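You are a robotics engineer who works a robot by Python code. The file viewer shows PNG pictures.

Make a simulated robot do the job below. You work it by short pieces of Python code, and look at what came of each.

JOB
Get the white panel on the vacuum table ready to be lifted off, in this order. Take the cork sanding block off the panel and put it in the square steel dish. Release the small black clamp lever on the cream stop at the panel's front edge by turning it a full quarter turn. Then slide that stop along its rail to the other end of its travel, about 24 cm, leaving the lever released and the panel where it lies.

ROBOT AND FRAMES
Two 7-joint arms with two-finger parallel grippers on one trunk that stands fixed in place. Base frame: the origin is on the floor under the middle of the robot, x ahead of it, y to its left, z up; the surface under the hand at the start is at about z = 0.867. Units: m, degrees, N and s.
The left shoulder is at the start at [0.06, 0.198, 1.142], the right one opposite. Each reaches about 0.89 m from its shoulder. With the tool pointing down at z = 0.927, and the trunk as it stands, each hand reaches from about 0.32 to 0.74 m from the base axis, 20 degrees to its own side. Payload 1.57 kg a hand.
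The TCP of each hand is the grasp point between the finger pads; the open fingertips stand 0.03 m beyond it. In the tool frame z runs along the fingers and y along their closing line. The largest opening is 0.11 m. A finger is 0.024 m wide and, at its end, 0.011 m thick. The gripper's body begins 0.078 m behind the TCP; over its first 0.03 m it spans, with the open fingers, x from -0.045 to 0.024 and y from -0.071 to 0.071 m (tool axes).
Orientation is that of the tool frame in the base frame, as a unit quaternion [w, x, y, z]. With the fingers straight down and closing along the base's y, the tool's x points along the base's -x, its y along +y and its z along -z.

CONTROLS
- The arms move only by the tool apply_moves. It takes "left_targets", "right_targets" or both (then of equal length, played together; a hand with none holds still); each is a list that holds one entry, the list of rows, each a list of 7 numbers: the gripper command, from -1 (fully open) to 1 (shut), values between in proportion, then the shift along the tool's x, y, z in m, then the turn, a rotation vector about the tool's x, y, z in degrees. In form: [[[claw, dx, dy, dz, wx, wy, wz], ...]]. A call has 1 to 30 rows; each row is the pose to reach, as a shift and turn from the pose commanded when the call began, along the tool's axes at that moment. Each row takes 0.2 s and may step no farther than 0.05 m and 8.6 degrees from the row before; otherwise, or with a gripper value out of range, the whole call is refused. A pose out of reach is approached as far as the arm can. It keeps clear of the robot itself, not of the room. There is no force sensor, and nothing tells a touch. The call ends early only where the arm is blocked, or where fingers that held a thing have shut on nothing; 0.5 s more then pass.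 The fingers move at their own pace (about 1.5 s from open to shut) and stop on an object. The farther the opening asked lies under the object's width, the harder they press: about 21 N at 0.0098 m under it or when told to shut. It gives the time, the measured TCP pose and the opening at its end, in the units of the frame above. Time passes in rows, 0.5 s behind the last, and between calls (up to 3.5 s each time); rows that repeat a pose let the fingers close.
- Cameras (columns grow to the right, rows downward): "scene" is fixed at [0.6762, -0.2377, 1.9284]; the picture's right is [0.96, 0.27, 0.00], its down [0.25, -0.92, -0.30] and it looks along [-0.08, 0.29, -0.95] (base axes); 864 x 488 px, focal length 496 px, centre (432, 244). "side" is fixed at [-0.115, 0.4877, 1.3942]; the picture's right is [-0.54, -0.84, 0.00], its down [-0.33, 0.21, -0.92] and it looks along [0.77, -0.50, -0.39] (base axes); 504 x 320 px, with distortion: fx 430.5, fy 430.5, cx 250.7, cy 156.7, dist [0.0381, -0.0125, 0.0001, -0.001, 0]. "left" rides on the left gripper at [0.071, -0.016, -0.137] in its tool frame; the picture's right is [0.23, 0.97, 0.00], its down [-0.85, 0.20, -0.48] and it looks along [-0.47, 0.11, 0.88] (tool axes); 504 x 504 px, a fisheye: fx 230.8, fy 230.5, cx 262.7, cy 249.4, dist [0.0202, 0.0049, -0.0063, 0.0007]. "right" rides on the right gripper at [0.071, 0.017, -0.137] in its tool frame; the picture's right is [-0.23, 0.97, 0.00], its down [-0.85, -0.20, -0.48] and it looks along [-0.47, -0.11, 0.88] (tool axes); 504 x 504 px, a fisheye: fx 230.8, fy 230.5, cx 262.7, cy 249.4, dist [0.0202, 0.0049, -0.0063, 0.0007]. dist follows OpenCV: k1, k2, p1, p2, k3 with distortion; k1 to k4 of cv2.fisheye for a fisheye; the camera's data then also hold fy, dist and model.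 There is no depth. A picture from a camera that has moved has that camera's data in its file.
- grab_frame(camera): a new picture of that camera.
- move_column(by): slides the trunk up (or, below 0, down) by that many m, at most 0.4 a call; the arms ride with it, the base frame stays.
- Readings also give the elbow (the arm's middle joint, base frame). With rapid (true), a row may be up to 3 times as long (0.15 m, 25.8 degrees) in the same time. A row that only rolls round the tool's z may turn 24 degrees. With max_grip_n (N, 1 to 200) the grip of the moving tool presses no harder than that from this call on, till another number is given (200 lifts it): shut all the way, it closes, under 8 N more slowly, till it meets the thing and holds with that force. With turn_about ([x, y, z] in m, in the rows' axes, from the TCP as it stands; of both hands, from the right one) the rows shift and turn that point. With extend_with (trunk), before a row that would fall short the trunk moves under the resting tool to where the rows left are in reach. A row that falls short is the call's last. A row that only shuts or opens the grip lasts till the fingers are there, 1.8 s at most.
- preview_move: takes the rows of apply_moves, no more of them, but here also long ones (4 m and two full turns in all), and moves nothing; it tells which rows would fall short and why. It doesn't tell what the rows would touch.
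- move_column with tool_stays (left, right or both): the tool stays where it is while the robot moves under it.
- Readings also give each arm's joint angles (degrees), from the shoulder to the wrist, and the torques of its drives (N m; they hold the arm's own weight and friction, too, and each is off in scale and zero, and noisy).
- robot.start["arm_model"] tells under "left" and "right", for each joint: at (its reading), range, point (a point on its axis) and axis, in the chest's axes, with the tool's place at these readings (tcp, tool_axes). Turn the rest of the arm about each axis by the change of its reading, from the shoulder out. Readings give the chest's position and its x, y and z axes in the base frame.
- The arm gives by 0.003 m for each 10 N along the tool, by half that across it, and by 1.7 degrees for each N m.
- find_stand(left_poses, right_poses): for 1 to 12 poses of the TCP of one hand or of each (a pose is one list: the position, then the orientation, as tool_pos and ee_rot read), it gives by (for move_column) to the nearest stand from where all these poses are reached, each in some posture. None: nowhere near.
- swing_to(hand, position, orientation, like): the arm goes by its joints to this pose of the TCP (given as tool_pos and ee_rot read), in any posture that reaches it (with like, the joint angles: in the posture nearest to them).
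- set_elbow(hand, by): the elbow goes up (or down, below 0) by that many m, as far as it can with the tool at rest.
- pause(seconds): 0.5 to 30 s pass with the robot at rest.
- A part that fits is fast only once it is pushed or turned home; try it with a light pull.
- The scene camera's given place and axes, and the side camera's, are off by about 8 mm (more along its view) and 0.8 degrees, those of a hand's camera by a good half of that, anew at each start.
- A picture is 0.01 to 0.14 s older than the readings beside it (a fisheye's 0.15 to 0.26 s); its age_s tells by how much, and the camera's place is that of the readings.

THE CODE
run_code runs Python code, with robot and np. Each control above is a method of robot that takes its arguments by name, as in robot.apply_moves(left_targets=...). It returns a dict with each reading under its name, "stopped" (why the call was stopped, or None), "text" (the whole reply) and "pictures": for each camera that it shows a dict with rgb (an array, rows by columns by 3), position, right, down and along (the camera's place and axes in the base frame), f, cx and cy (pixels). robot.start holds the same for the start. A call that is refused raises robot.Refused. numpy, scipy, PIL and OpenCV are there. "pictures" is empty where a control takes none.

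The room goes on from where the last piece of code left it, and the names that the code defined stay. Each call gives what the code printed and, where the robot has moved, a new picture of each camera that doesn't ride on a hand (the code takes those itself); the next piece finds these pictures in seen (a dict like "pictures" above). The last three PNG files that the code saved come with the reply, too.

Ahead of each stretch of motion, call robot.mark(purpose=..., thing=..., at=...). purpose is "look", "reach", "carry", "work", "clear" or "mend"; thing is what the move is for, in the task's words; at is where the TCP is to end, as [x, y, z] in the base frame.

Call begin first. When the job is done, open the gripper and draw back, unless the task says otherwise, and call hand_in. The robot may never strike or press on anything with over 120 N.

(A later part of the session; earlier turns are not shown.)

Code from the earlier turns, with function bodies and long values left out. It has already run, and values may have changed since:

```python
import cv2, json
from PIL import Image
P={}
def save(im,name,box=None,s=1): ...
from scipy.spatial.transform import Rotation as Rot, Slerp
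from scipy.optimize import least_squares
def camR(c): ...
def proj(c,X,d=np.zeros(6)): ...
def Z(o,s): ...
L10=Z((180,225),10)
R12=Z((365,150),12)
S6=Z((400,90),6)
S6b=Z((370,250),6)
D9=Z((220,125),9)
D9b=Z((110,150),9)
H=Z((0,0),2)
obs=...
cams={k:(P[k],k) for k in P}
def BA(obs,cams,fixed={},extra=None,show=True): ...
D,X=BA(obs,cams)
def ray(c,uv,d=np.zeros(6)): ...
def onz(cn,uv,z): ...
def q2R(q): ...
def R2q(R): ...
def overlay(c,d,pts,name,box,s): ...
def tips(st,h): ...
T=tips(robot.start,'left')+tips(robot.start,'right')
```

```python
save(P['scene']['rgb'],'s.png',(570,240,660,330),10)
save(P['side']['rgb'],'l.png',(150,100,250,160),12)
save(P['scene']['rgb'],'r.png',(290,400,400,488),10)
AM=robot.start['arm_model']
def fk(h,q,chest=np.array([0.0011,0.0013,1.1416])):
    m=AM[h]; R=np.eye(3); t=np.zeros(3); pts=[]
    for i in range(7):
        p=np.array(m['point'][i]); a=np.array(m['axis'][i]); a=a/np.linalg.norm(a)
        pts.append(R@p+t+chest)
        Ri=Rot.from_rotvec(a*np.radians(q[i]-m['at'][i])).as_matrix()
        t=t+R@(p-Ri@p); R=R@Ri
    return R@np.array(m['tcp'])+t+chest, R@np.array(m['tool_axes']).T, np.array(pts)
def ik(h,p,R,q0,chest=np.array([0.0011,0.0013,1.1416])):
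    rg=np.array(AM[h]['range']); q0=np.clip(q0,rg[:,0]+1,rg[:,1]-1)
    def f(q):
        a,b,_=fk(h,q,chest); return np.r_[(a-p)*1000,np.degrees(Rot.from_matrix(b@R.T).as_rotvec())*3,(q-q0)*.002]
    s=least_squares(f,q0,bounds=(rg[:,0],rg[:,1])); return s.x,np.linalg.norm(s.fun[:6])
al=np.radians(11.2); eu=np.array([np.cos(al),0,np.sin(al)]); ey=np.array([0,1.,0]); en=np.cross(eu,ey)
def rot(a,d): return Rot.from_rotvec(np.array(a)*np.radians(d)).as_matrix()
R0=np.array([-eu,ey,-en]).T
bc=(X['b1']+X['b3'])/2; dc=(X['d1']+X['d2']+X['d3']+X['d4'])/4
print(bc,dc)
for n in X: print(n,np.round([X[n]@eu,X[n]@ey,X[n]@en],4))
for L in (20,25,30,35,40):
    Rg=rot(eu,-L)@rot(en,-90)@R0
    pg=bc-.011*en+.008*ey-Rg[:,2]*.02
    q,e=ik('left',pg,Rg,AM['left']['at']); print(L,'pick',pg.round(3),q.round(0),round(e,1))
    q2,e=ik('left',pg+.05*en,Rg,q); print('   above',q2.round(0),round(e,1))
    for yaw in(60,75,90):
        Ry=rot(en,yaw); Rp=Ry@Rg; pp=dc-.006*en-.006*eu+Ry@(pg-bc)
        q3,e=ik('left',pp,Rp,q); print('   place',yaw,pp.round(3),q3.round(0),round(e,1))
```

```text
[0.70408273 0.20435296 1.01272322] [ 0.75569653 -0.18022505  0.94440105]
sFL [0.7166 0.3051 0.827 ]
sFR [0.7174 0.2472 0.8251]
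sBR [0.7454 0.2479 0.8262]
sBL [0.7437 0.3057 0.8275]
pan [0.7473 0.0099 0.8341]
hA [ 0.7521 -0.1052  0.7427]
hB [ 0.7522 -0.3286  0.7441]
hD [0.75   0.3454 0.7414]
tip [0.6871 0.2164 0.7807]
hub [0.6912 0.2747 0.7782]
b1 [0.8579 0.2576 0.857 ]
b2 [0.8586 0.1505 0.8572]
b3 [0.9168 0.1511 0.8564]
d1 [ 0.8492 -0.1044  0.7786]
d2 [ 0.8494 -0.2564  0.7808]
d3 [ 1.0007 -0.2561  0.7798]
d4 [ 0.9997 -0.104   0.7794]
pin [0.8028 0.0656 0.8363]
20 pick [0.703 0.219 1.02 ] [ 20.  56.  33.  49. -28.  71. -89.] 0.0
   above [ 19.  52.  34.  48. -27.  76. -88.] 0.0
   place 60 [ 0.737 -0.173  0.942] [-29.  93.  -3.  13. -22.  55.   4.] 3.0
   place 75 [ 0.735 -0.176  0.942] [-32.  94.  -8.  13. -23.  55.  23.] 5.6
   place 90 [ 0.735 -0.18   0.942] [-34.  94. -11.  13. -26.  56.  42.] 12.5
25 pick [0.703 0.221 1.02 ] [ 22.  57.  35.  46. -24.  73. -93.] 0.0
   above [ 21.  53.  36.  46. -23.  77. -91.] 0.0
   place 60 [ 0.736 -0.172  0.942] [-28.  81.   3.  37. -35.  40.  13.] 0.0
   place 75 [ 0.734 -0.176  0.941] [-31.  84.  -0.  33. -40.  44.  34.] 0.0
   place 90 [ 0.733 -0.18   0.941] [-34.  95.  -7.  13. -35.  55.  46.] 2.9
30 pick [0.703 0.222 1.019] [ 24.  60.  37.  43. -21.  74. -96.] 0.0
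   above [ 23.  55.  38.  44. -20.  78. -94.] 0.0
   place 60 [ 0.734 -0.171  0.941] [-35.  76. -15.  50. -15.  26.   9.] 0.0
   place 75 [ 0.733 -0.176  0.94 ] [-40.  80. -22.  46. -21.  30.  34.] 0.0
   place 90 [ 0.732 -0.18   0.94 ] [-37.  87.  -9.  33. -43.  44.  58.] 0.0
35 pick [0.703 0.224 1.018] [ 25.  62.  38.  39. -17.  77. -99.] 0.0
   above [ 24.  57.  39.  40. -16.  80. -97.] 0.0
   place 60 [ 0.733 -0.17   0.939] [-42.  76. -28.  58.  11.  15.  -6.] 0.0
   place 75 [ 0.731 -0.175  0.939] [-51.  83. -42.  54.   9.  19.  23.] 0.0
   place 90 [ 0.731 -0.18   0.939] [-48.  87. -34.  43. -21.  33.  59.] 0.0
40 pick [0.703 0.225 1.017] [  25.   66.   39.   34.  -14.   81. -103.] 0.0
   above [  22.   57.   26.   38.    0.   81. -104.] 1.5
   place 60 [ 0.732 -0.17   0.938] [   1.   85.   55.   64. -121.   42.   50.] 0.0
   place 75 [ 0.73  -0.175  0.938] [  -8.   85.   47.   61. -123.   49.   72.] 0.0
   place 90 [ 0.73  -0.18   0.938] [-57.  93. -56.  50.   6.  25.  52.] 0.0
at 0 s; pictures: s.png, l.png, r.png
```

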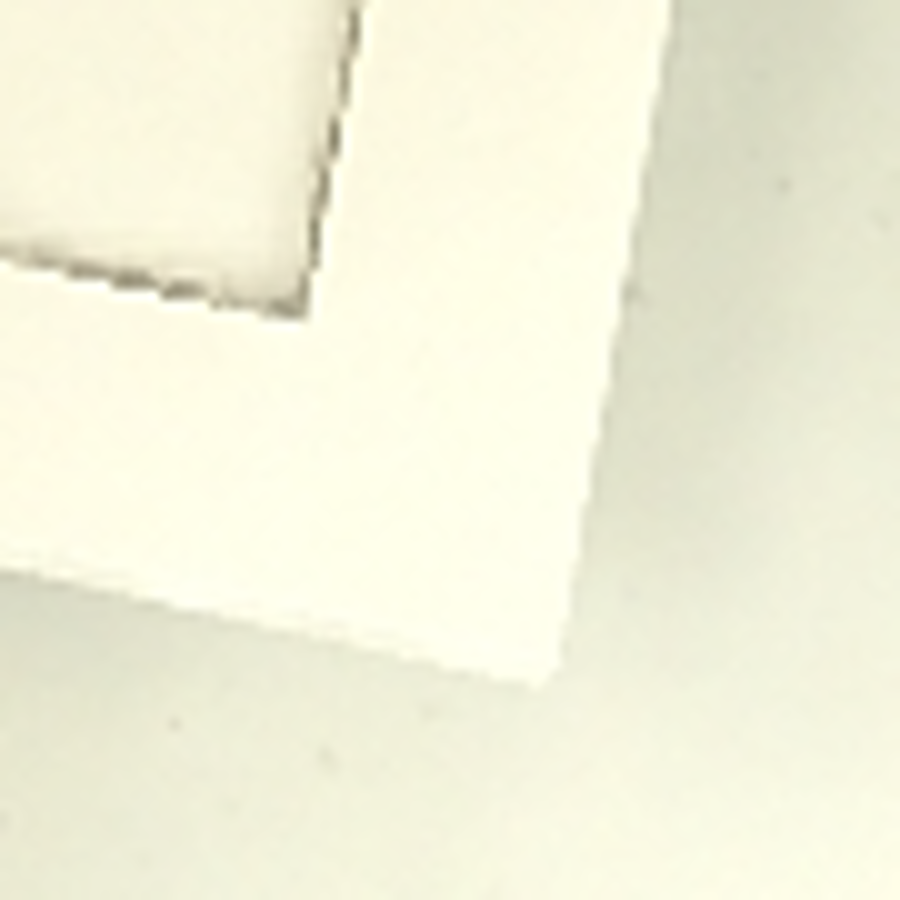

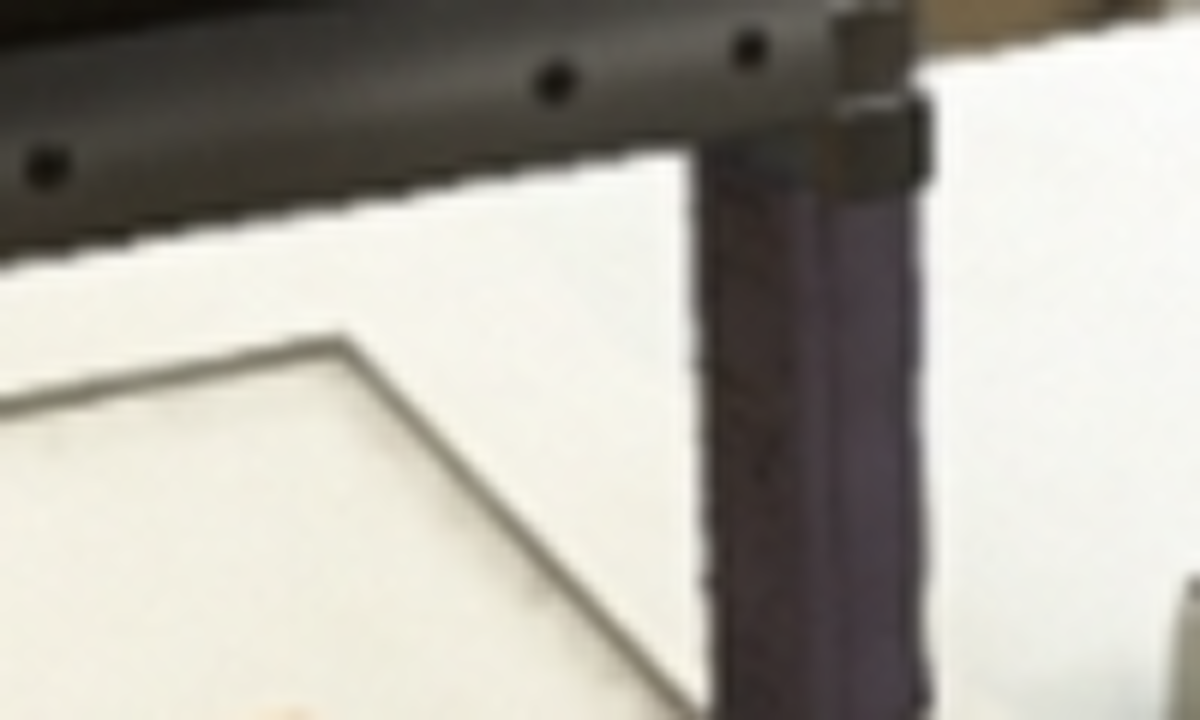

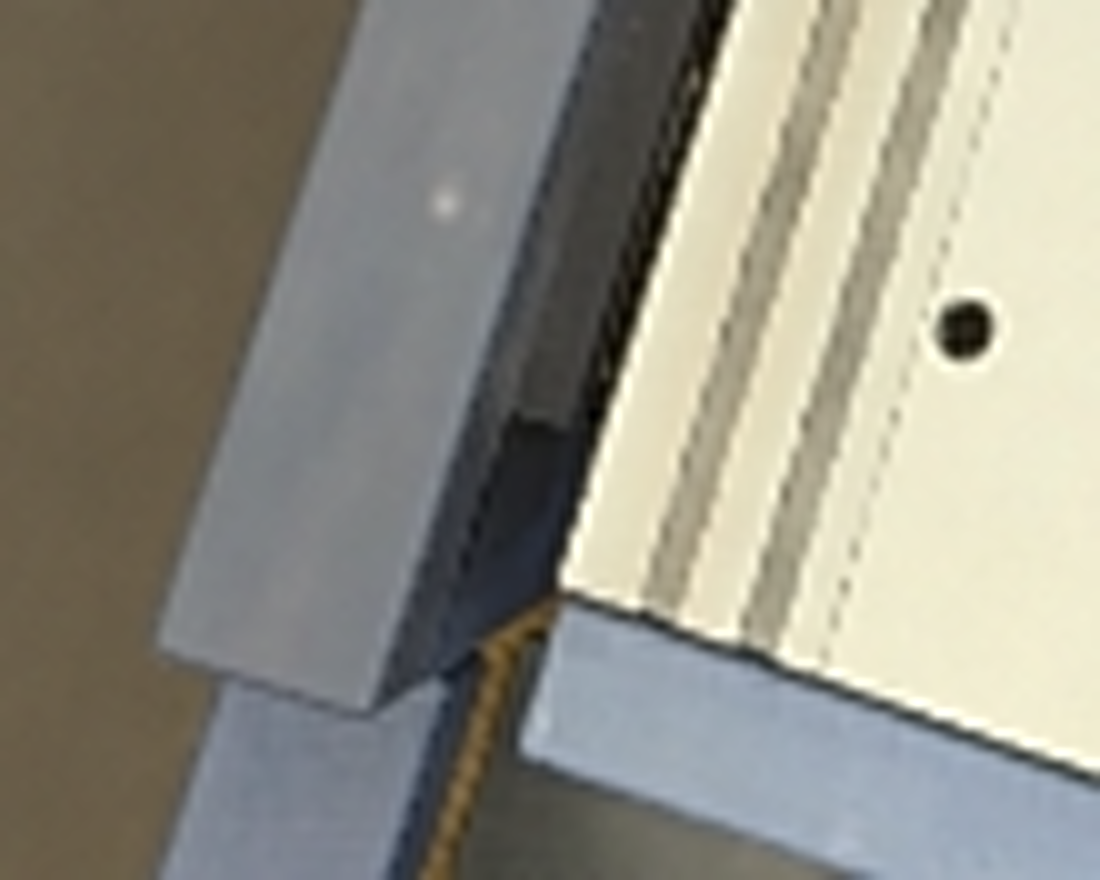

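```python
obs['pfar']=dict(scene=Z((570,240),10)(308,320),side=Z((150,100),12)(342,335))
S10=Z((290,400),10)
obs['beamF']=dict(scene=S10(158,650),right=H(192,436),left=Z((0,180),4)(52,20))
obs['beamB']=dict(scene=S10(368,712),right=H(209,472),left=Z((0,180),4)(57,68))
obs['railF']=dict(scene=S10(557,588),right=H(241,485),left=Z((0,180),4)(91,108))
D,X=BA(obs,cams,show=False)
def uyn(p): return np.array([p@eu,p@ey,p@en])
def W(u,y,n): return u*eu+y*ey+n*en
for n in X: print(n,X[n].round(4),uyn(X[n]).round(4))
def onplane(cn,uv,nv,d):
    p,v=ray(cams[cn][0],uv,D[cams[cn][1]]); return p+v*(d-p@nv)/(v@nv)
print('block bottom',uyn(onplane('side',D9b(257,417),eu,X['b1']@eu)),uyn(onplane('side',D9b(686,303),eu,X['b1']@eu)))
print('dish bottom',uyn(onplane('side',D9(730,520),eu,X['d1']@eu)))
bc=(X['b1']+X['b3'])/2; dc=(X['d1']+X['d2']+X['d3']+X['d4'])/4
for L in (25,30,35,40,45,50):
    Rg=rot(eu,L)@rot(en,90)@R0
    pg=bc-.011*en-.012*ey-Rg[:,2]*.02
    q,e=ik('right',pg,Rg,AM['right']['at']); print(L,'pick',pg.round(3),q.round(0),round(e,1))
    q2,e=ik('right',pg+.04*en-.02*ey,Rg,q); print('   above',q2.round(0),round(e,1))
    print(robot.find_stand(right_poses=[list(pg)+R2q(Rg)])['text'])
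```

```text
sFL [0.5421 0.3048 0.9508] [0.7164 0.3048 0.8274]
sFR [0.5433 0.247  0.9491] [0.7173 0.247  0.8255]
sBR [0.5706 0.2477 0.9555] [0.7453 0.2477 0.8265]
sBL [0.5686 0.3054 0.9566] [0.7436 0.3054 0.8279]
pan [0.5708 0.0099 0.964 ] [0.7472 0.0099 0.8348]
hA [ 0.5932 -0.105   0.8754] [ 0.7519 -0.105   0.7435]
hB [ 0.5932 -0.3281  0.8767] [ 0.7522 -0.3281  0.7448]
hD [0.5914 0.3451 0.8735] [0.7498 0.3451 0.742 ]
tip [0.5223 0.2161 0.8997] [0.6871 0.2161 0.7812]
hub [0.5267 0.2744 0.8981] [0.6912 0.2744 0.7787]
b1 [0.6747 0.2575 1.0077] [0.8576 0.2575 0.8574]
b2 [0.6754 0.1505 1.008 ] [0.8583 0.1505 0.8576]
b3 [0.7326 0.1511 1.0185] [0.9164 0.1511 0.8568]
d1 [ 0.6815 -0.1042  0.9292] [ 0.849  -0.1042  0.7792]
d2 [ 0.6814 -0.256   0.9314] [ 0.8493 -0.256   0.7813]
d3 [ 0.8297 -0.2556  0.9598] [ 1.0004 -0.2556  0.7804]
d4 [ 0.8288 -0.1037  0.9592] [ 0.9993 -0.1037  0.7799]
pin [0.6248 0.0656 0.9767] [0.8026 0.0656 0.8367]
pfar [0.908  0.0649 1.0279] [1.0904 0.0649 0.832 ]
beamF [ 0.4555 -0.429   0.8686] [ 0.6156 -0.429   0.7636]
beamB [ 0.5    -0.4282  0.8696] [ 0.6594 -0.4282  0.7559]
railF [ 0.5296 -0.3969  0.8619] [ 0.6869 -0.3969  0.7426]
block bottom [0.85758861 0.25662549 0.82867963] [0.85758861 0.15056991 0.82958994]
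dish bottom [ 0.84896686 -0.17924827  0.74201282]
25 pick [0.702 0.184 1.02 ] [-28.  85. -19.  13.  20.  69. -70.] 12.3
   above [-28.  81. -21.  13.  21.  74. -71.] 7.3
by: None
30 pick [0.702 0.182 1.019] [-26.  85. -17.  13.  24.  68. -74.] 7.7
   above [-26.  81. -20.  13.  26.  74. -74.] 2.7
by: None
35 pick [0.703 0.181 1.018] [-24.  85. -15.  13.  26.  68. -77.] 3.9
   above [-23.  86. -15.   3.  26.  77. -75.] 0.0
by: None
40 pick [0.703 0.179 1.017] [-22.  85. -10.  13.  27.  67. -81.] 0.7
   above [-20.  87.  -8.   2.  25.  77. -77.] 2.9
by: None
45 pick [0.703 0.178 1.016] [-19.  81.  -2.  23.  26.  62. -87.] 0.0
   above [-19.  70.  -2.  35.  26.  60. -88.] 0.0
by: None
50 pick [0.703 0.177 1.015] [-16.  79.   2.  27.  29.  60. -92.] 0.0
   above [-16.  70.   2.  38.  29.  59. -93.] 0.0
by: None
at 0 s; pictures: scene, side
```

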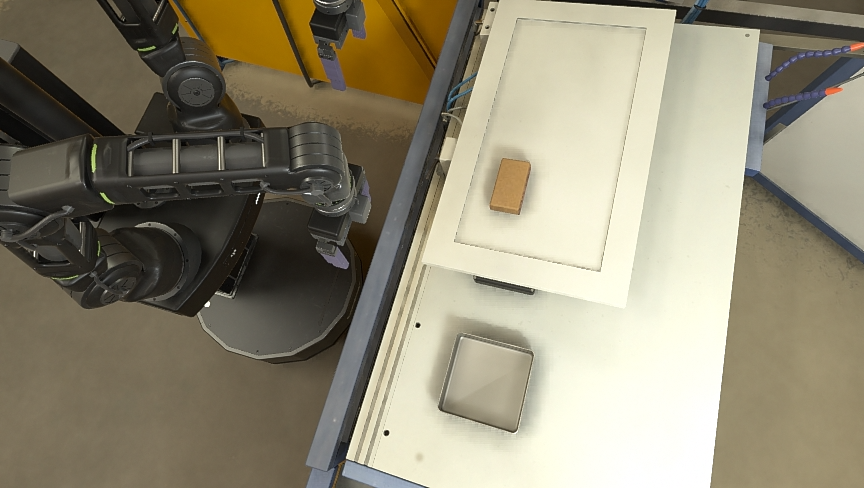

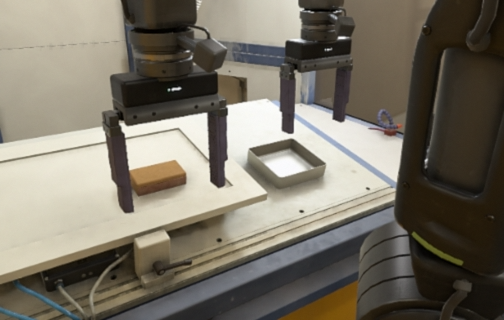

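```python
def extra(X):
    r=[(X['beamF'][2]-.867)/.0015,(X['beamB'][2]-.867)/.0015]
    for a,b in [('hA','hB'),('hA','hD'),('d1','d2'),('d3','d4'),('b1','b2'),('sFL','sFR'),('sBL','sBR')]:
        r.append((X[a][2]-X[b][2])/.0005)
    return r
D,X=BA(obs,cams,extra=extra,show=False)
al=np.radians(11.0); eu=np.array([np.cos(al),0,np.sin(al)]); en=np.cross(eu,ey); R0=np.array([-eu,ey,-en]).T
for n in X: print(n,X[n].round(4),uyn(X[n]).round(4))
bc=(X['b1']+X['b3'])/2; dc=(X['d1']+X['d2']+X['d3']+X['d4'])/4
cur={h:(np.array(robot.start[h+'_tool_pos']),q2R(robot.start[h+'_ee_rot'])) for h in('left','right')}
def torows(h,poses,base=None):
    p0,Rb=base or cur[h]
    return [[float(g)]+list(map(float,Rb.T@(p-p0)))+list(map(float,np.degrees(Rot.from_matrix(Rb.T@R).as_rotvec()))) for p,R,g in poses]
def G(w): return 1-2*w/.11
for L in (25,30,35):
    Rg=rot(eu,-L)@rot(en,-90)@R0
    pg=bc-.011*en+.008*ey-Rg[:,2]*.02
    print(L,'pick',robot.find_stand(left_poses=[list(pg)+R2q(Rg),list(pg+.05*en)+R2q(Rg)])['text'])
    for yaw in(60,75,90):
        Ry=rot(en,yaw); Rp=Ry@Rg; pp=dc-.006*en-.006*eu+Ry@(pg-bc)
        print('   place',yaw,robot.find_stand(left_poses=[list(pp)+R2q(Rp)])['text'])
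```

```text
sFL [0.5427 0.3055 0.9497] [0.7139 0.3055 0.8287]
sFR [0.5432 0.2475 0.9495] [0.7144 0.2475 0.8284]
sBR [0.5706 0.2482 0.9555] [0.7425 0.2482 0.8291]
sBL [0.5693 0.3061 0.9556] [0.7412 0.3061 0.8294]
pan [0.5711 0.0102 0.9631] [0.7444 0.0102 0.8364]
hA [ 0.5936 -0.1047  0.8742] [ 0.7495 -0.1047  0.7449]
hB [ 0.5938 -0.3286  0.8743] [ 0.7497 -0.3286  0.7449]
hD [0.5907 0.346  0.8741] [0.7466 0.346  0.7454]
tip [0.5226 0.2167 0.8991] [0.6845 0.2167 0.7828]
hub [0.5271 0.2751 0.8975] [0.6887 0.2751 0.7805]
b1 [0.6751 0.2579 1.0074] [0.8549 0.2579 0.8601]
b2 [0.6758 0.1509 1.0074] [0.8556 0.1509 0.86  ]
b3 [0.733  0.1515 1.018 ] [0.9138 0.1515 0.8594]
d1 [ 0.6819 -0.104   0.9287] [ 0.8466 -0.104   0.7815]
d2 [ 0.6821 -0.2562  0.9288] [ 0.8468 -0.2562  0.7816]
d3 [ 0.8307 -0.2558  0.9581] [ 0.9983 -0.2558  0.782 ]
d4 [ 0.8296 -0.1036  0.9581] [ 0.9972 -0.1036  0.7822]
pin [0.6252 0.0659 0.9759] [0.7999 0.0659 0.8387]
pfar [0.9088 0.0653 1.0274] [1.0881 0.0653 0.8351]
beamF [ 0.4558 -0.4296  0.8668] [ 0.6128 -0.4296  0.7639]
beamB [ 0.5003 -0.429   0.8672] [ 0.6566 -0.429   0.7558]
railF [ 0.53   -0.3975  0.8598] [ 0.6843 -0.3975  0.7429]
25 pick by: None
   place 60 by: None
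   place 75 by: None
   place 90 by: None
30 pick by: None
   place 60 by: None
   place 75 by: None
   place 90 by: None
35 pick by: None
   place 60 by: None
   place 75 by: None
   place 90 by: None
at 0 s; pictures: scene, side
```

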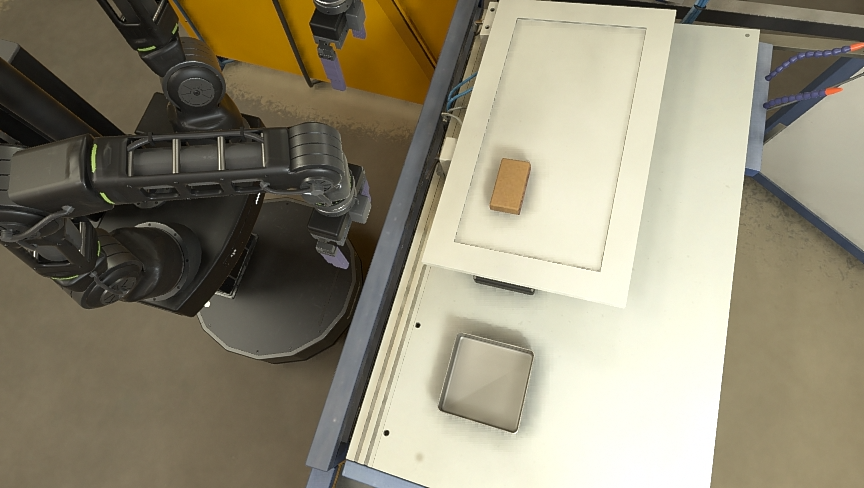

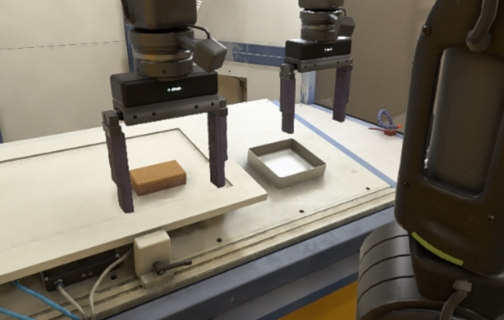

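```python
print(robot.find_stand(left_poses=[list(cur['left'][0])+R2q(cur['left'][1])])['text'])
for L in (0,15,30):
    Rg=rot(eu,-L)@rot(en,-90)@R0
    pg=bc-.011*en+.008*ey-Rg[:,2]*.02
    print(L,robot.find_stand(left_poses=[list(pg)+R2q(Rg)])['text'])
    r=robot.preview_move(left_targets=[torows('left',[(pg+.05*en,Rg,-1),(pg,Rg,-1)])]); print(L,r['text'])
for L in (45,55):
    Rg=rot(eu,L)@rot(en,90)@R0
    pg=bc-.011*en-.012*ey-Rg[:,2]*.02
    r=robot.preview_move(right_targets=[torows('right',[(pg+.04*en-.02*ey,Rg,-1),(pg,Rg,-1)])]); print('R',L,r['text'])
```

```text
by: 0.0
0 by: 0.0
0 every row is in reach
15 by: 0.0
15 every row is in reach
30 by: None
30 every row is in reach
R 45 every row is in reach
R 55 every row is in reach
at 0 s; pictures: scene, side
```

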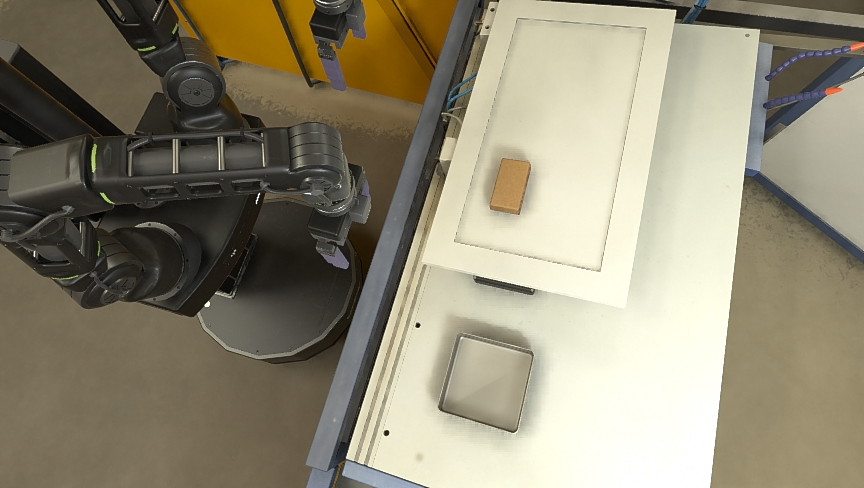

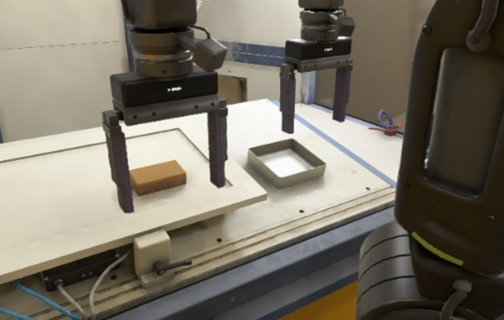

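```python
from scipy.ndimage import gaussian_filter1d
grip={'left':-1,'right':-1}
def plan(h,wps,v=.04,w=7.5,blend=.5,start=None,ease=1.5):
    # flowing path through waypoints (p,R,g[,speed factor]); returns poses, one per row
    p0,Rs,g0=start or (cur[h][0],cur[h][1],grip[h])
    ps=[p0];Rs=[Rs];gs=[g0];ts=[0]
    for wp in wps:
        p,R,g=wp[:3]; k=wp[3] if len(wp)>3 else 1
        ts.append(ts[-1]+max(np.linalg.norm(p-ps[-1])/v,np.degrees(Rot.from_matrix(Rs[-1].T@R).magnitude())/w,1e-3)/k)
        ps.append(p);Rs.append(R);gs.append(g)
    dt=.02; pad=2*blend; n=int(np.ceil(ts[-1]+pad))
    tt=np.arange(-2*pad,ts[-1]+2*pad,dt); tc=np.clip(tt,0,ts[-1])
    Pp=np.stack([np.interp(tc,ts,np.array(ps)[:,i]) for i in range(3)],1)
    Q=Slerp(ts,Rot.from_matrix(Rs))(tc).as_quat()
    for i in range(1,len(Q)):
        if Q[i]@Q[i-1]<0: Q[i]*=-1
    Pp=gaussian_filter1d(Pp,blend/dt,axis=0,mode='nearest');Q=gaussian_filter1d(Q,blend/dt,axis=0,mode='nearest')
    out=[]
    for t in np.linspace(-pad/2,ts[-1]+pad/2,n+1)[1:]:
        i=np.argmin(abs(tt-t)); out.append((Pp[i],Rot.from_quat(Q[i]).as_matrix(),float(np.interp(t,ts,gs))))
    out[-1]=(ps[-1],Rs[-1],gs[-1]); return out
def report(r,h):
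    print('stopped',r['stopped'],'t',r['clock'],'pos',r[h+'_tool_pos'],'uyn',uyn(np.array(r[h+'_tool_pos'])).round(4),'err uyn mm',(uyn(np.array(r[h+'_tool_pos'])-cur[h][0])*1000).round(1),
      'roterr',np.degrees(uyn(Rot.from_matrix(q2R(r[h+'_ee_rot'])@cur[h][1].T).as_rotvec())).round(1),'w',r[h+'_gripper_width'])
    print(' q',r[h+'_joint angles'],'tau',r[h+'_joint torques'],'chest',r['chest position'],'elbow',r[h+'_elbow'])
def go(h,poses,**kw):
    global last
    r=robot.apply_moves(**{h+'_targets':[torows(h,poses)]},**kw); last=r
    cur[h]=(poses[-1][0],poses[-1][1]); grip[h]=poses[-1][2]
    report(r,h)
    if r['stopped']: print(r['text'])
    return r
L=47
Rg=rot(eu,L)@rot(en,90)@R0
pg=W(.8845,.180,.866)
Ry=rot(en,-90); Rp=Ry@Rg
bb=W(.8845,.2045,.8315); db=W(.919,-.180,.7475)
pp=db+Ry@(pg-bb)
pre=pg-.06*Rg[:,2]+.01*en
seq=[(pre,Rg,G(.095)),(pg,Rg,G(.095)),(pg+.05*en-.02*ey,Rg,1),(W(pp@eu,pp@ey,.90),Rp,1),(pp,Rp,1),(pp-.08*Rp[:,2]+.04*en,Rp,1)]
print(robot.preview_move(right_targets=[torows('right',seq)])['text'])
ps=plan('right',seq[:1]); print(len(ps))
t=robot.preview_move(right_targets=[torows('right',ps+seq[1:])])['text']; print(t)
if t.startswith('every'):
    robot.mark(purpose='reach',thing='cork sanding block',at=list(map(float,pg)))
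    r=go('right',ps)
    c=robot.grab_frame(camera='right')['pictures']['right']; cams['r1']=(c,'right')
    overlay(c,D['right'],[X['b1'],X['b2'],X['b3'],X['b1']+X['b3']-X['b2'],X['b2']-.0285*en,X['b3']-.0285*en,X['pin'],X['pfar'],X['pan'],X['sFR'],X['sFL']],'r.png',(0,0,504,504),2.5)
```

```text
every row is in reach
15
every row is in reach
stopped None t 4.1 pos [0.6926, 0.1354, 1.0687] uyn [0.8838 0.1354 0.9169] err uyn mm [-0.7 -0.7 -0. ] roterr [-0.   0.  -0.2] w 0.097
 q [-14.4, 64.8, 5.3, 42.7, 22.4, 58.7, -89.5] tau [-6.76, -20.83, 2.82, -5.79, 0.81, -0.27, 0.04] chest [0.0018, 0.0007, 1.1425] elbow [0.3419, -0.1612, 1.2601]
at 4 s; pictures: scene, side, r.png
```

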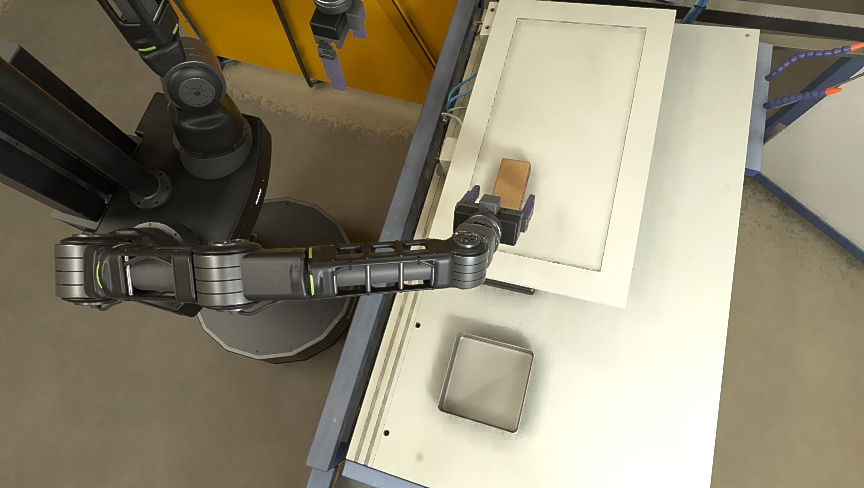

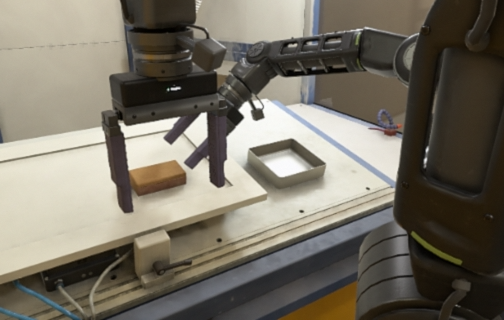

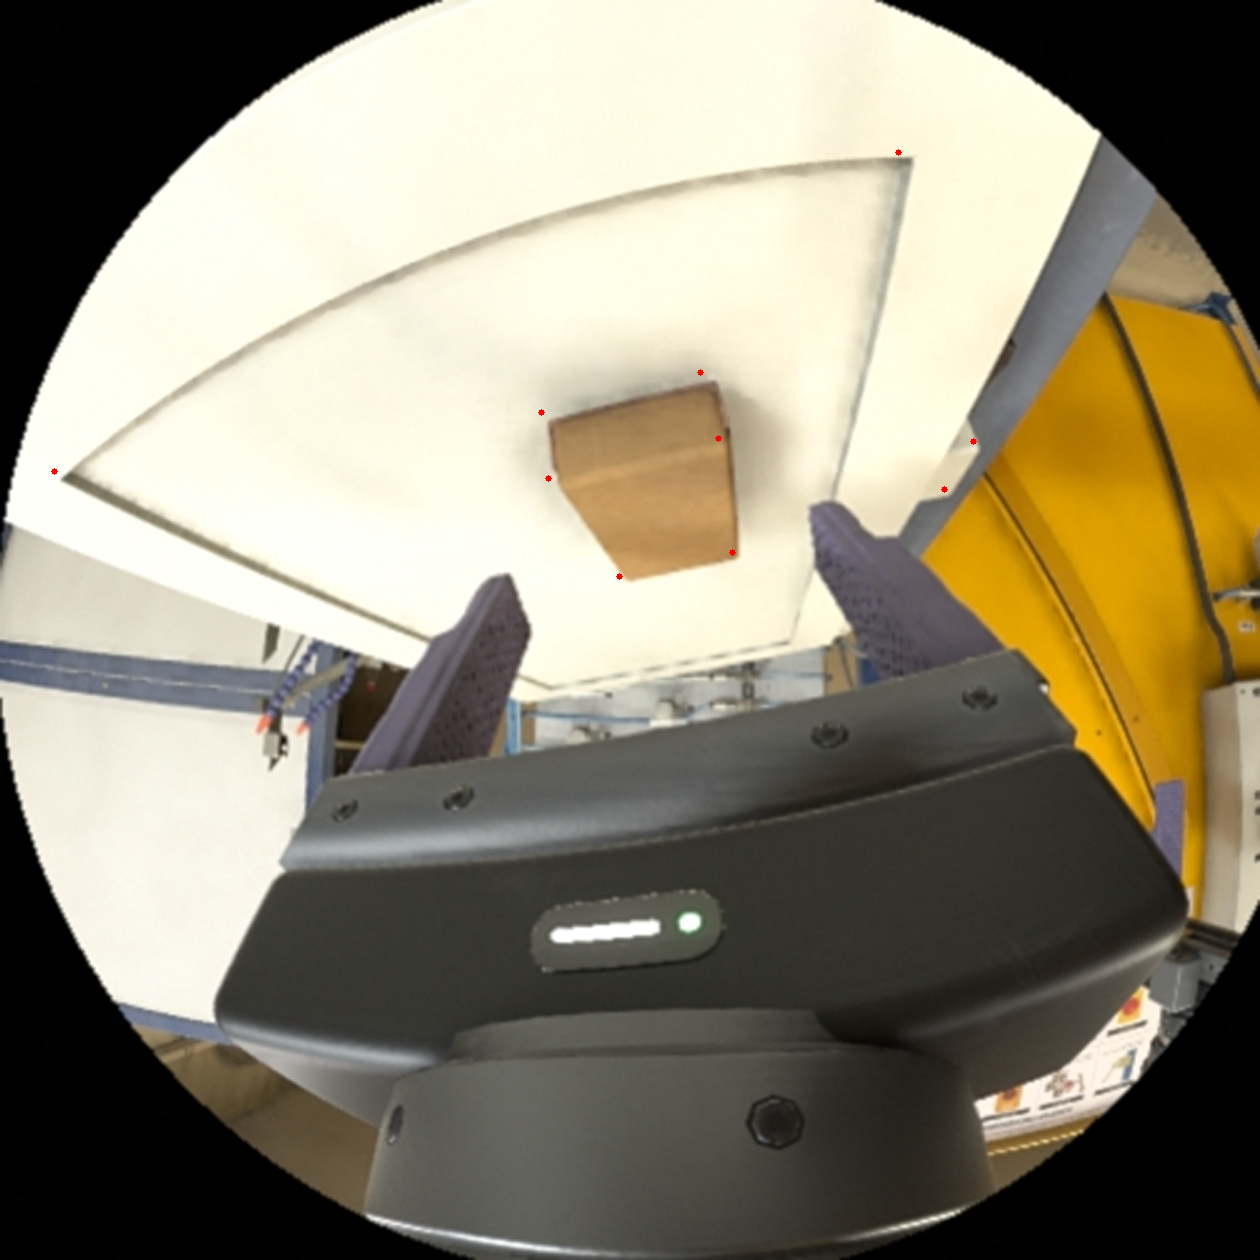

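```python
F=Z((0,0),2.5)
obs['b1']['r1']=F(737,557);obs['b2']['r1']=F(727,441);obs['b3']['r1']=F(561,484);obs['pin']['r1']=F(913,158);obs['pfar']['r1']=F(62,481)
obs['b2b']=dict(r1=F(717,380),side=D9b(686,303),scene=S6(540,716))
obs['b3b']=dict(r1=F(549,423),scene=S6(717,750))
obs['sFR']['r1']=F(979,443);obs['sFL']['r1']=F(949,491)
D,X=BA(obs,cams,extra=extra,show=True)
for n in X: print(n,uyn(X[n]).round(4))
c=cams['r1'][0]
overlay(c,D['right'],tips(last,'right')+[X['b1'],X['b2'],X['b3'],X['b2b'],X['b3b']],'r.png',(170,130,380,290),6)
overlay(seen['side'],D['side'],tips(last,'right')+tips(last,'left'),'s.png',(110,110,240,220),9)
overlay(seen['scene'],D['scene'],tips(last,'right'),'l.png',(440,150,560,260),9)
```

```text
scene [-3.9 -5.3 -8.2] [-0.11 -0.7  -0.18]
side [1.9 1.3 4.8] [ 0.45 -0.53  0.06]
left [ 0.2 -3.2 -0.5] [0.25 0.16 0.28]
right [-0.6  0.1 -0.4] [ 0.04 -0.03  0.13]
sFL [0.5404 0.3044 0.9496] {'left': 0.1, 'right': 0.5, 'scene': 0.3, 'side': 0.3, 'r1': 0.1}
sFR [0.5409 0.2464 0.9494] {'left': 0.4, 'right': 0.9, 'scene': 0.4, 'side': 0.5, 'r1': 0.2}
sBR [0.5685 0.2471 0.9556] {'left': 0.2, 'right': 0.2, 'side': 0.2}
sBL [0.5672 0.3051 0.9557] {'left': 0.5, 'right': 0.1, 'side': 0.4}
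pan [0.5686 0.0093 0.9636] {'scene': 0.4, 'side': 0.9, 'right': 0.7, 'left': 0.3}
hA [ 0.591  -0.1058  0.8746] {'scene': 0.2, 'side': 0.1, 'right': 0.0, 'left': 0.3}
hB [ 0.5912 -0.3298  0.8747] {'scene': 0.2, 'side': 0.2, 'right': 0.2, 'left': 0.5}
hD [0.5881 0.3452 0.8746] {'side': 0.3, 'left': 0.4}
tip [0.5203 0.2157 0.8992] {'left': 0.3, 'right': 0.2, 'side': 0.2}
hub [0.5249 0.2741 0.8975] {'left': 0.2, 'right': 0.4, 'side': 0.4}
b1 [0.6736 0.2572 1.0079] {'scene': 0.6, 'side': 0.1, 'r1': 0.6}
b2 [0.6738 0.1495 1.0077] {'scene': 0.4, 'side': 0.3, 'r1': 0.3}
b3 [0.7297 0.1509 1.0188] {'scene': 0.5, 'side': 0.2, 'r1': 0.2}
d1 [ 0.6794 -0.1048  0.9296] {'scene': 0.1, 'side': 0.3}
d2 [ 0.6797 -0.2571  0.9297] {'scene': 0.1, 'side': 0.3}
d3 [ 0.8284 -0.2564  0.9592] {'scene': 0.1, 'side': 0.2}
d4 [ 0.8271 -0.1042  0.9592] {'scene': 0.2, 'side': 0.3}
pin [0.6224 0.0647 0.9765] {'scene': 0.3, 'side': 0.4, 'right': 0.4, 'r1': 0.1}
pfar [0.9053 0.0657 1.0298] {'scene': 0.9, 'side': 0.3, 'r1': 0.5}
beamF [ 0.453  -0.4312  0.867 ] {'scene': 0.4, 'right': 2.1, 'left': 1.4}
beamB [ 0.4975 -0.4306  0.8674] {'scene': 0.3, 'right': 0.4, 'left': 0.7}
railF [ 0.5273 -0.3989  0.8602] {'scene': 0.8, 'right': 0.9, 'left': 0.2}
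b2b [0.6764 0.1505 0.9811] {'r1': 0.1, 'side': 0.1, 'scene': 0.3}
b3b [0.7357 0.1491 0.9945] {'r1': 0.1, 'scene': 0.2}
sFL [0.7117 0.3044 0.8291]
sFR [0.7121 0.2464 0.8288]
sBR [0.7404 0.2471 0.8295]
sBL [0.7391 0.3051 0.8299]
pan [0.742  0.0093 0.8374]
hA [ 0.747  -0.1058  0.7458]
hB [ 0.7473 -0.3298  0.7458]
hD [0.7441 0.3452 0.7463]
tip [0.6823 0.2157 0.7834]
hub [0.6865 0.2741 0.7809]
b1 [0.8535 0.2572 0.8608]
b2 [0.8537 0.1495 0.8606]
b3 [0.9107 0.1509 0.8609]
d1 [ 0.8443 -0.1048  0.7828]
d2 [ 0.8446 -0.2571  0.7829]
d3 [ 0.9962 -0.2564  0.7835]
d4 [ 0.995  -0.1042  0.7838]
pin [0.7973 0.0647 0.8398]
pfar [1.0851 0.0657 0.8382]
beamF [ 0.6101 -0.4312  0.7646]
beamB [ 0.6539 -0.4306  0.7565]
railF [ 0.6817 -0.3989  0.7438]
b2b [0.8512 0.1505 0.834 ]
b3b [0.912  0.1491 0.8359]
at 4 s; pictures: r.png, s.png, l.png
```

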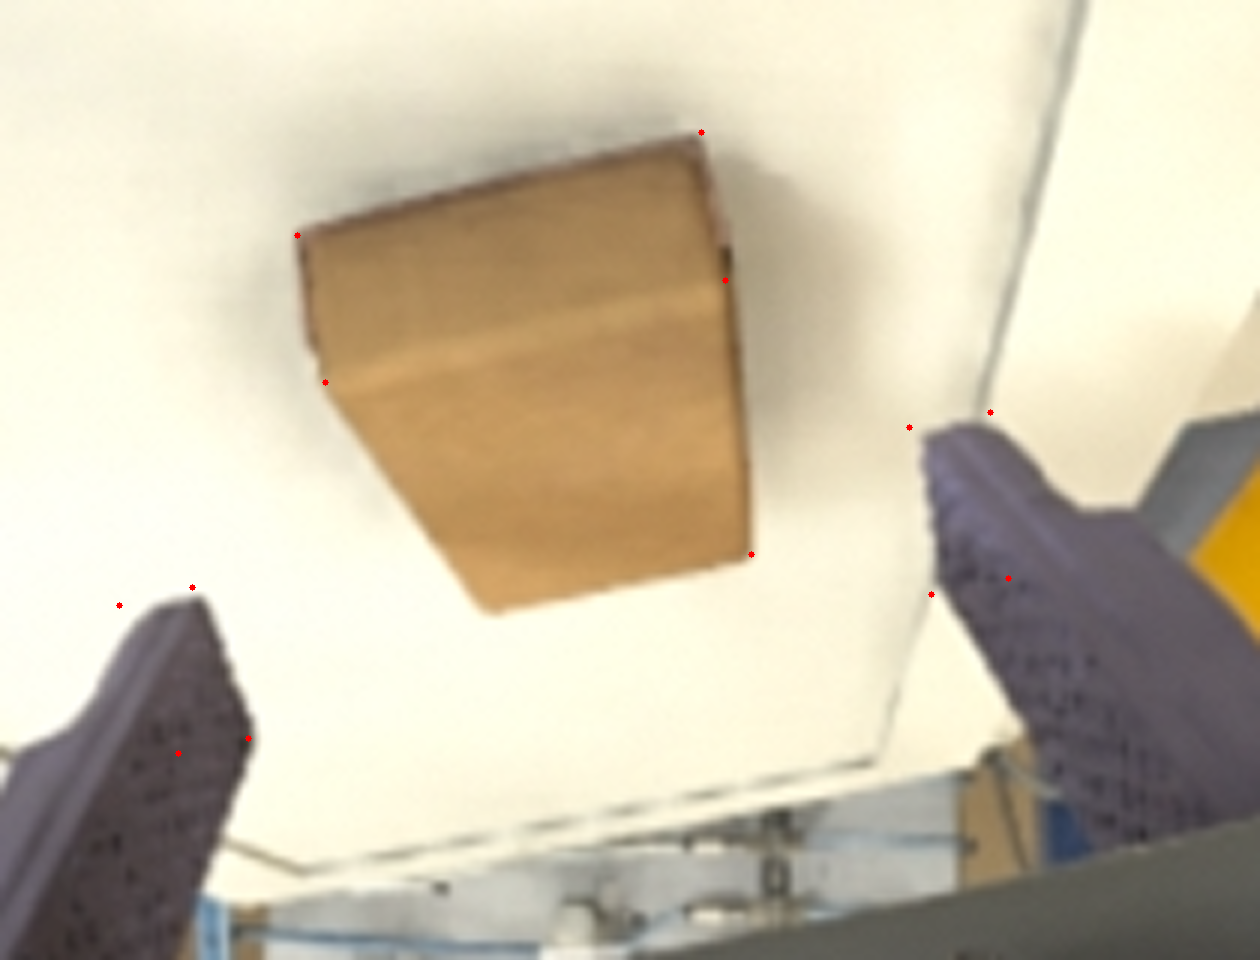

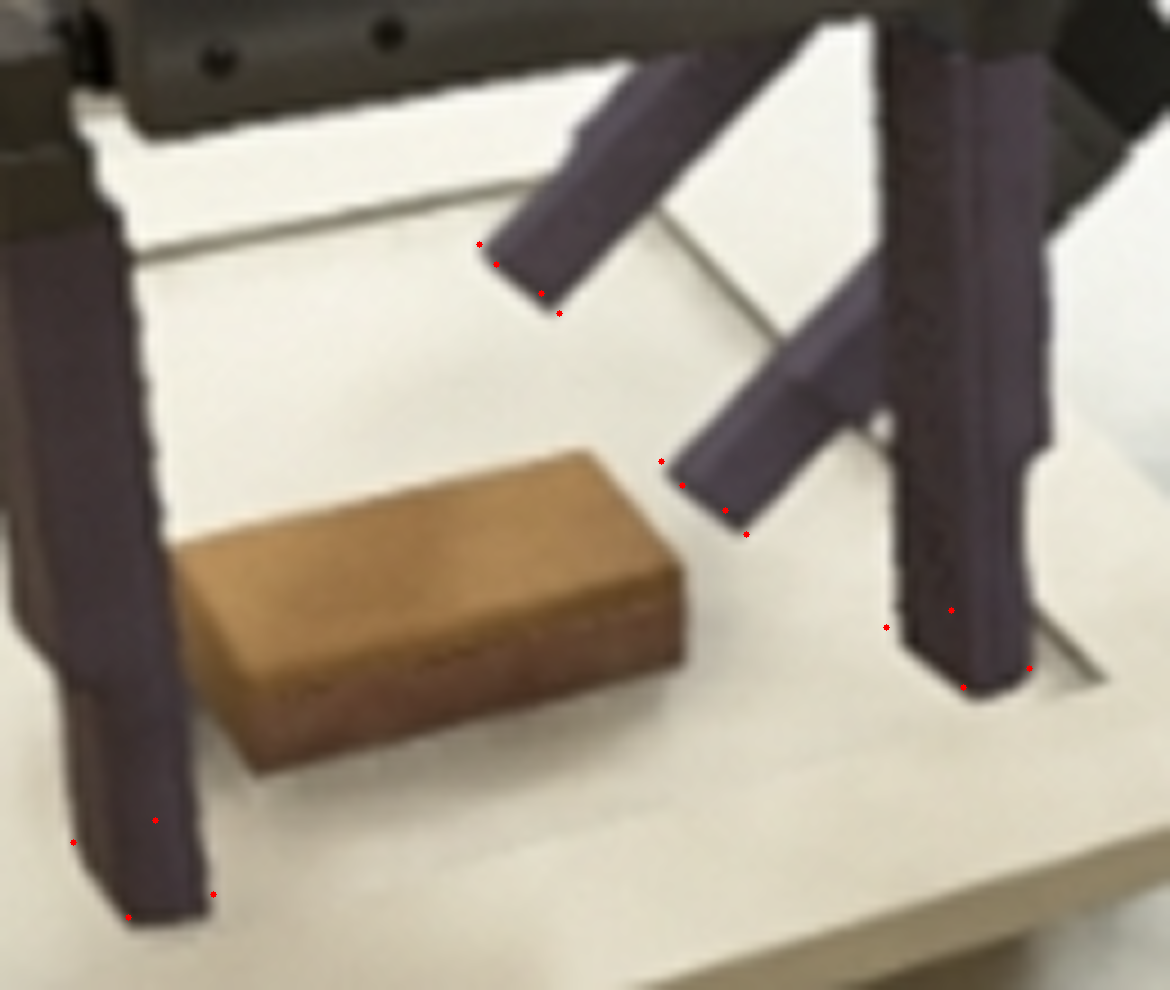

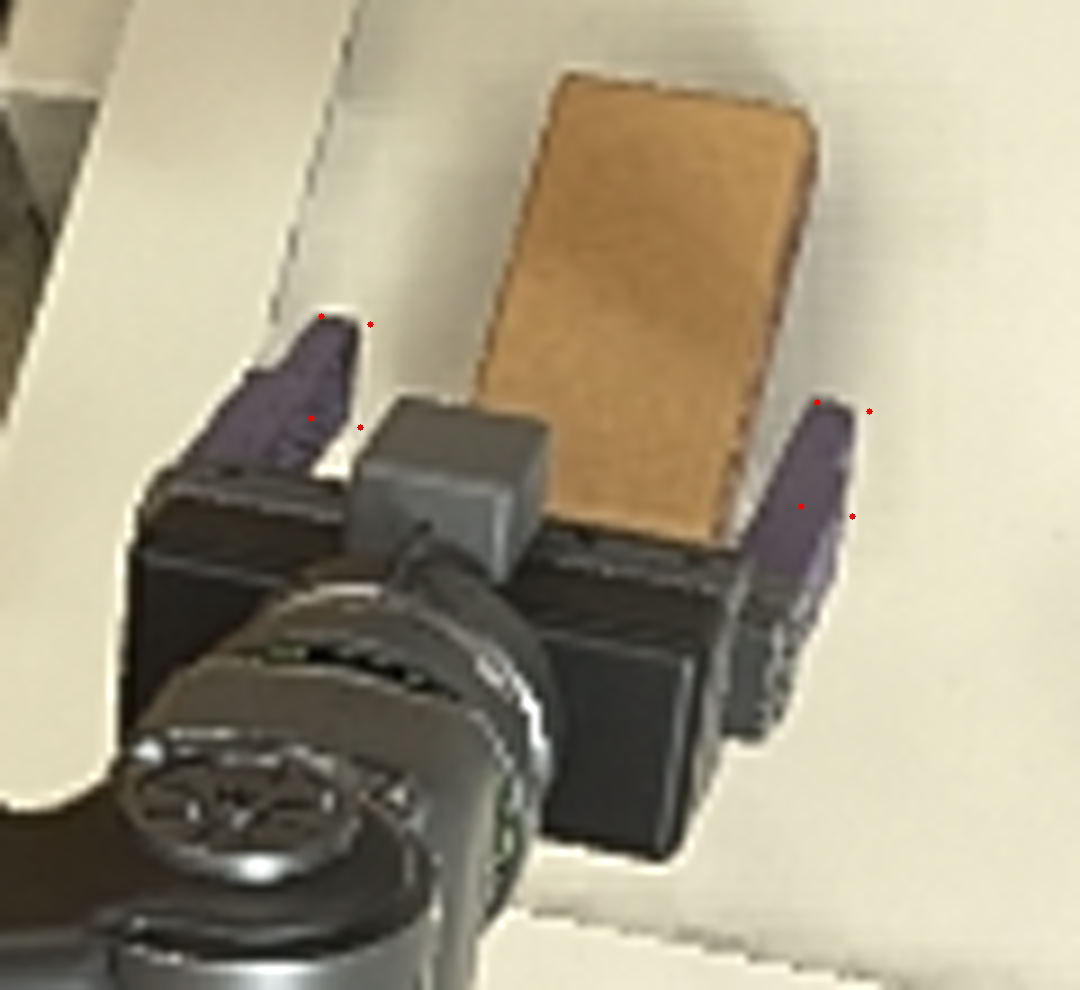

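```python
pg=W(.883,.181,.867)
robot.mark(purpose='reach',thing='cork sanding block',at=list(map(float,pg)))
ps=plan('right',[(pg,Rg,G(.085))],v=.022)+[(pg,Rg,1)]
r=go('right',ps,max_grip_n=16)
c=robot.grab_frame(camera='right')['pictures']['right']; cams['r2']=(c,'right')
overlay(c,D['right'],[X['b1'],X['b2'],X['b3'],X['b2b'],X['b3b'],X['pin'],X['pfar']],'r.png',(0,0,504,504),2)
```

```text
stopped None t 7.2 pos [0.7012, 0.1795, 1.021] uyn [0.8831 0.1795 0.8684] err uyn mm [ 0.1 -1.5  1.4] roterr [-0.1  0.1 -0.1] w 0.0595
 q [-17.1, 77.6, 5.1, 28.8, 21.5, 59.2, -87.5] tau [-6.48, -21.41, 2.67, -6.52, 0.8, -0.18, -0.01] chest [0.0019, 0.0009, 1.1425] elbow [0.3549, -0.1196, 1.204]
at 7 s; pictures: scene, side, r.png
```

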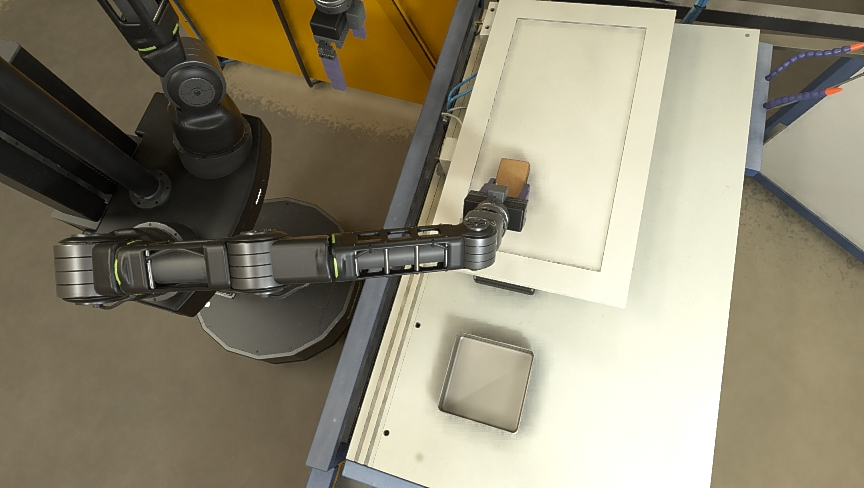

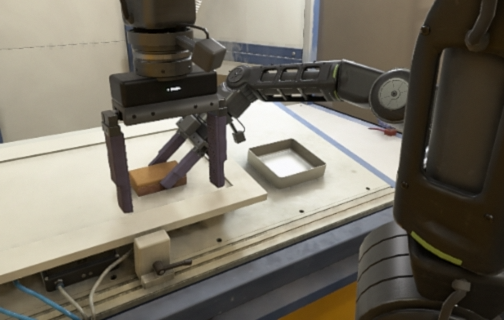

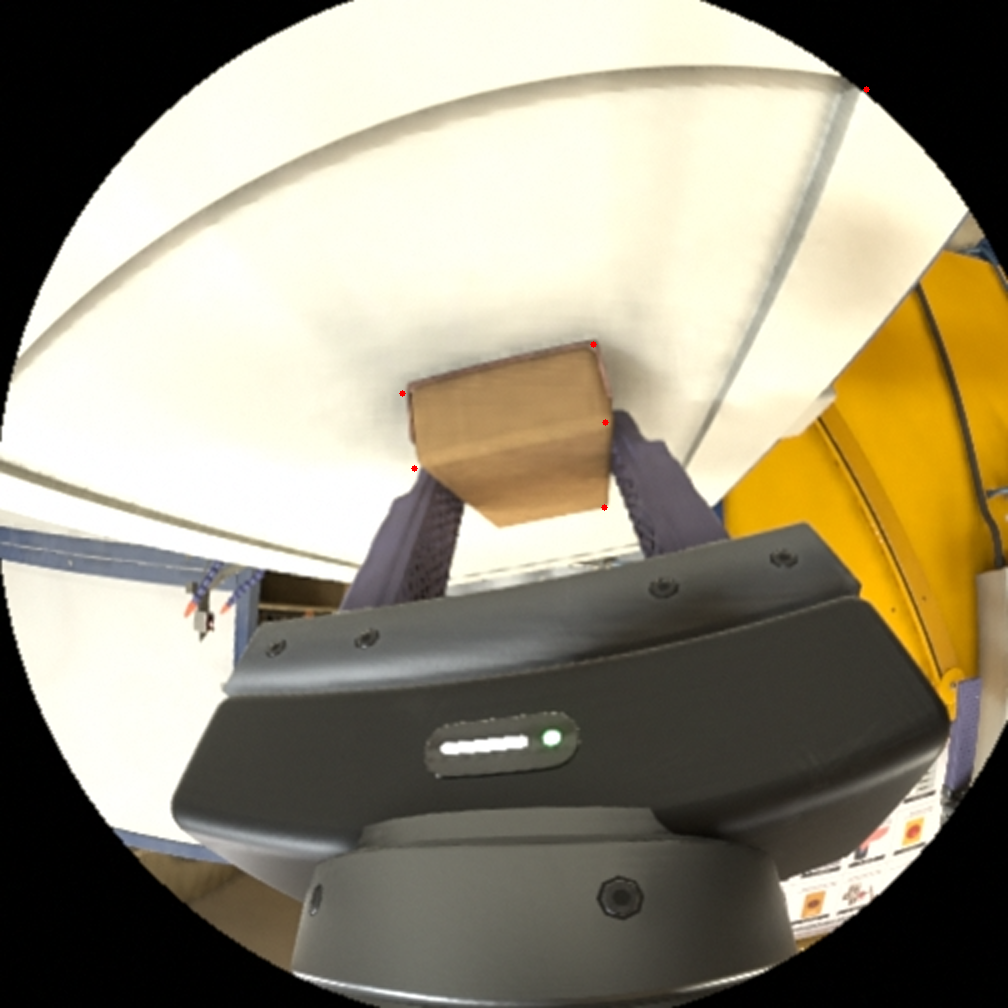

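```python
bb=W(.883,.2035,.8325); db=W(.918,-.1805,.748)
pp=db+Ry@(pg-bb); print(uyn(pp))
above=pp+.05*en
wps=[(pg+.05*en-.025*ey,Rg,1,.7),(W(.893,-.12,.915),rot(en,-78)@Rg,1),(W(pp@eu,pp@ey+.005,.87),Rp,1),(above,Rp,1,.7)]
ps=plan('right',wps,blend=.7); print(len(ps))
t=robot.preview_move(right_targets=[torows('right',ps+[(pp,Rp,1)])])['text']; print(t)
if t.startswith('every'):
    robot.mark(purpose='carry',thing='cork sanding block',at=list(map(float,pp)))
    r=go('right',ps)
    c=robot.grab_frame(camera='right')['pictures']['right']; cams['r3']=(c,'right')
    overlay(c,D['right'],[X[k] for k in('d1','d2','d3','d4','hA','hB','pan','tip','hub','sFR')],'r.png',(0,0,504,504),2.5)
```

```text
[ 0.8955 -0.1805  0.7825]
17
every row is in reach
stopped None t 11.1 pos [0.7187, -0.1831, 0.9892] uyn [ 0.8942 -0.1831  0.8339] err uyn mm [-1.3 -2.6  1.4] roterr [-0.1  0.1 -0. ] w 0.0597
 q [18.0, 41.3, 23.3, 104.3, 36.4, -31.3, -63.1] tau [-5.5, -16.72, 5.1, -4.6, -0.81, -0.63, 0.07] chest [0.0015, 0.0004, 1.1425] elbow [0.2818, -0.3229, 1.3194]
at 11 s; pictures: scene, side, r.png
```

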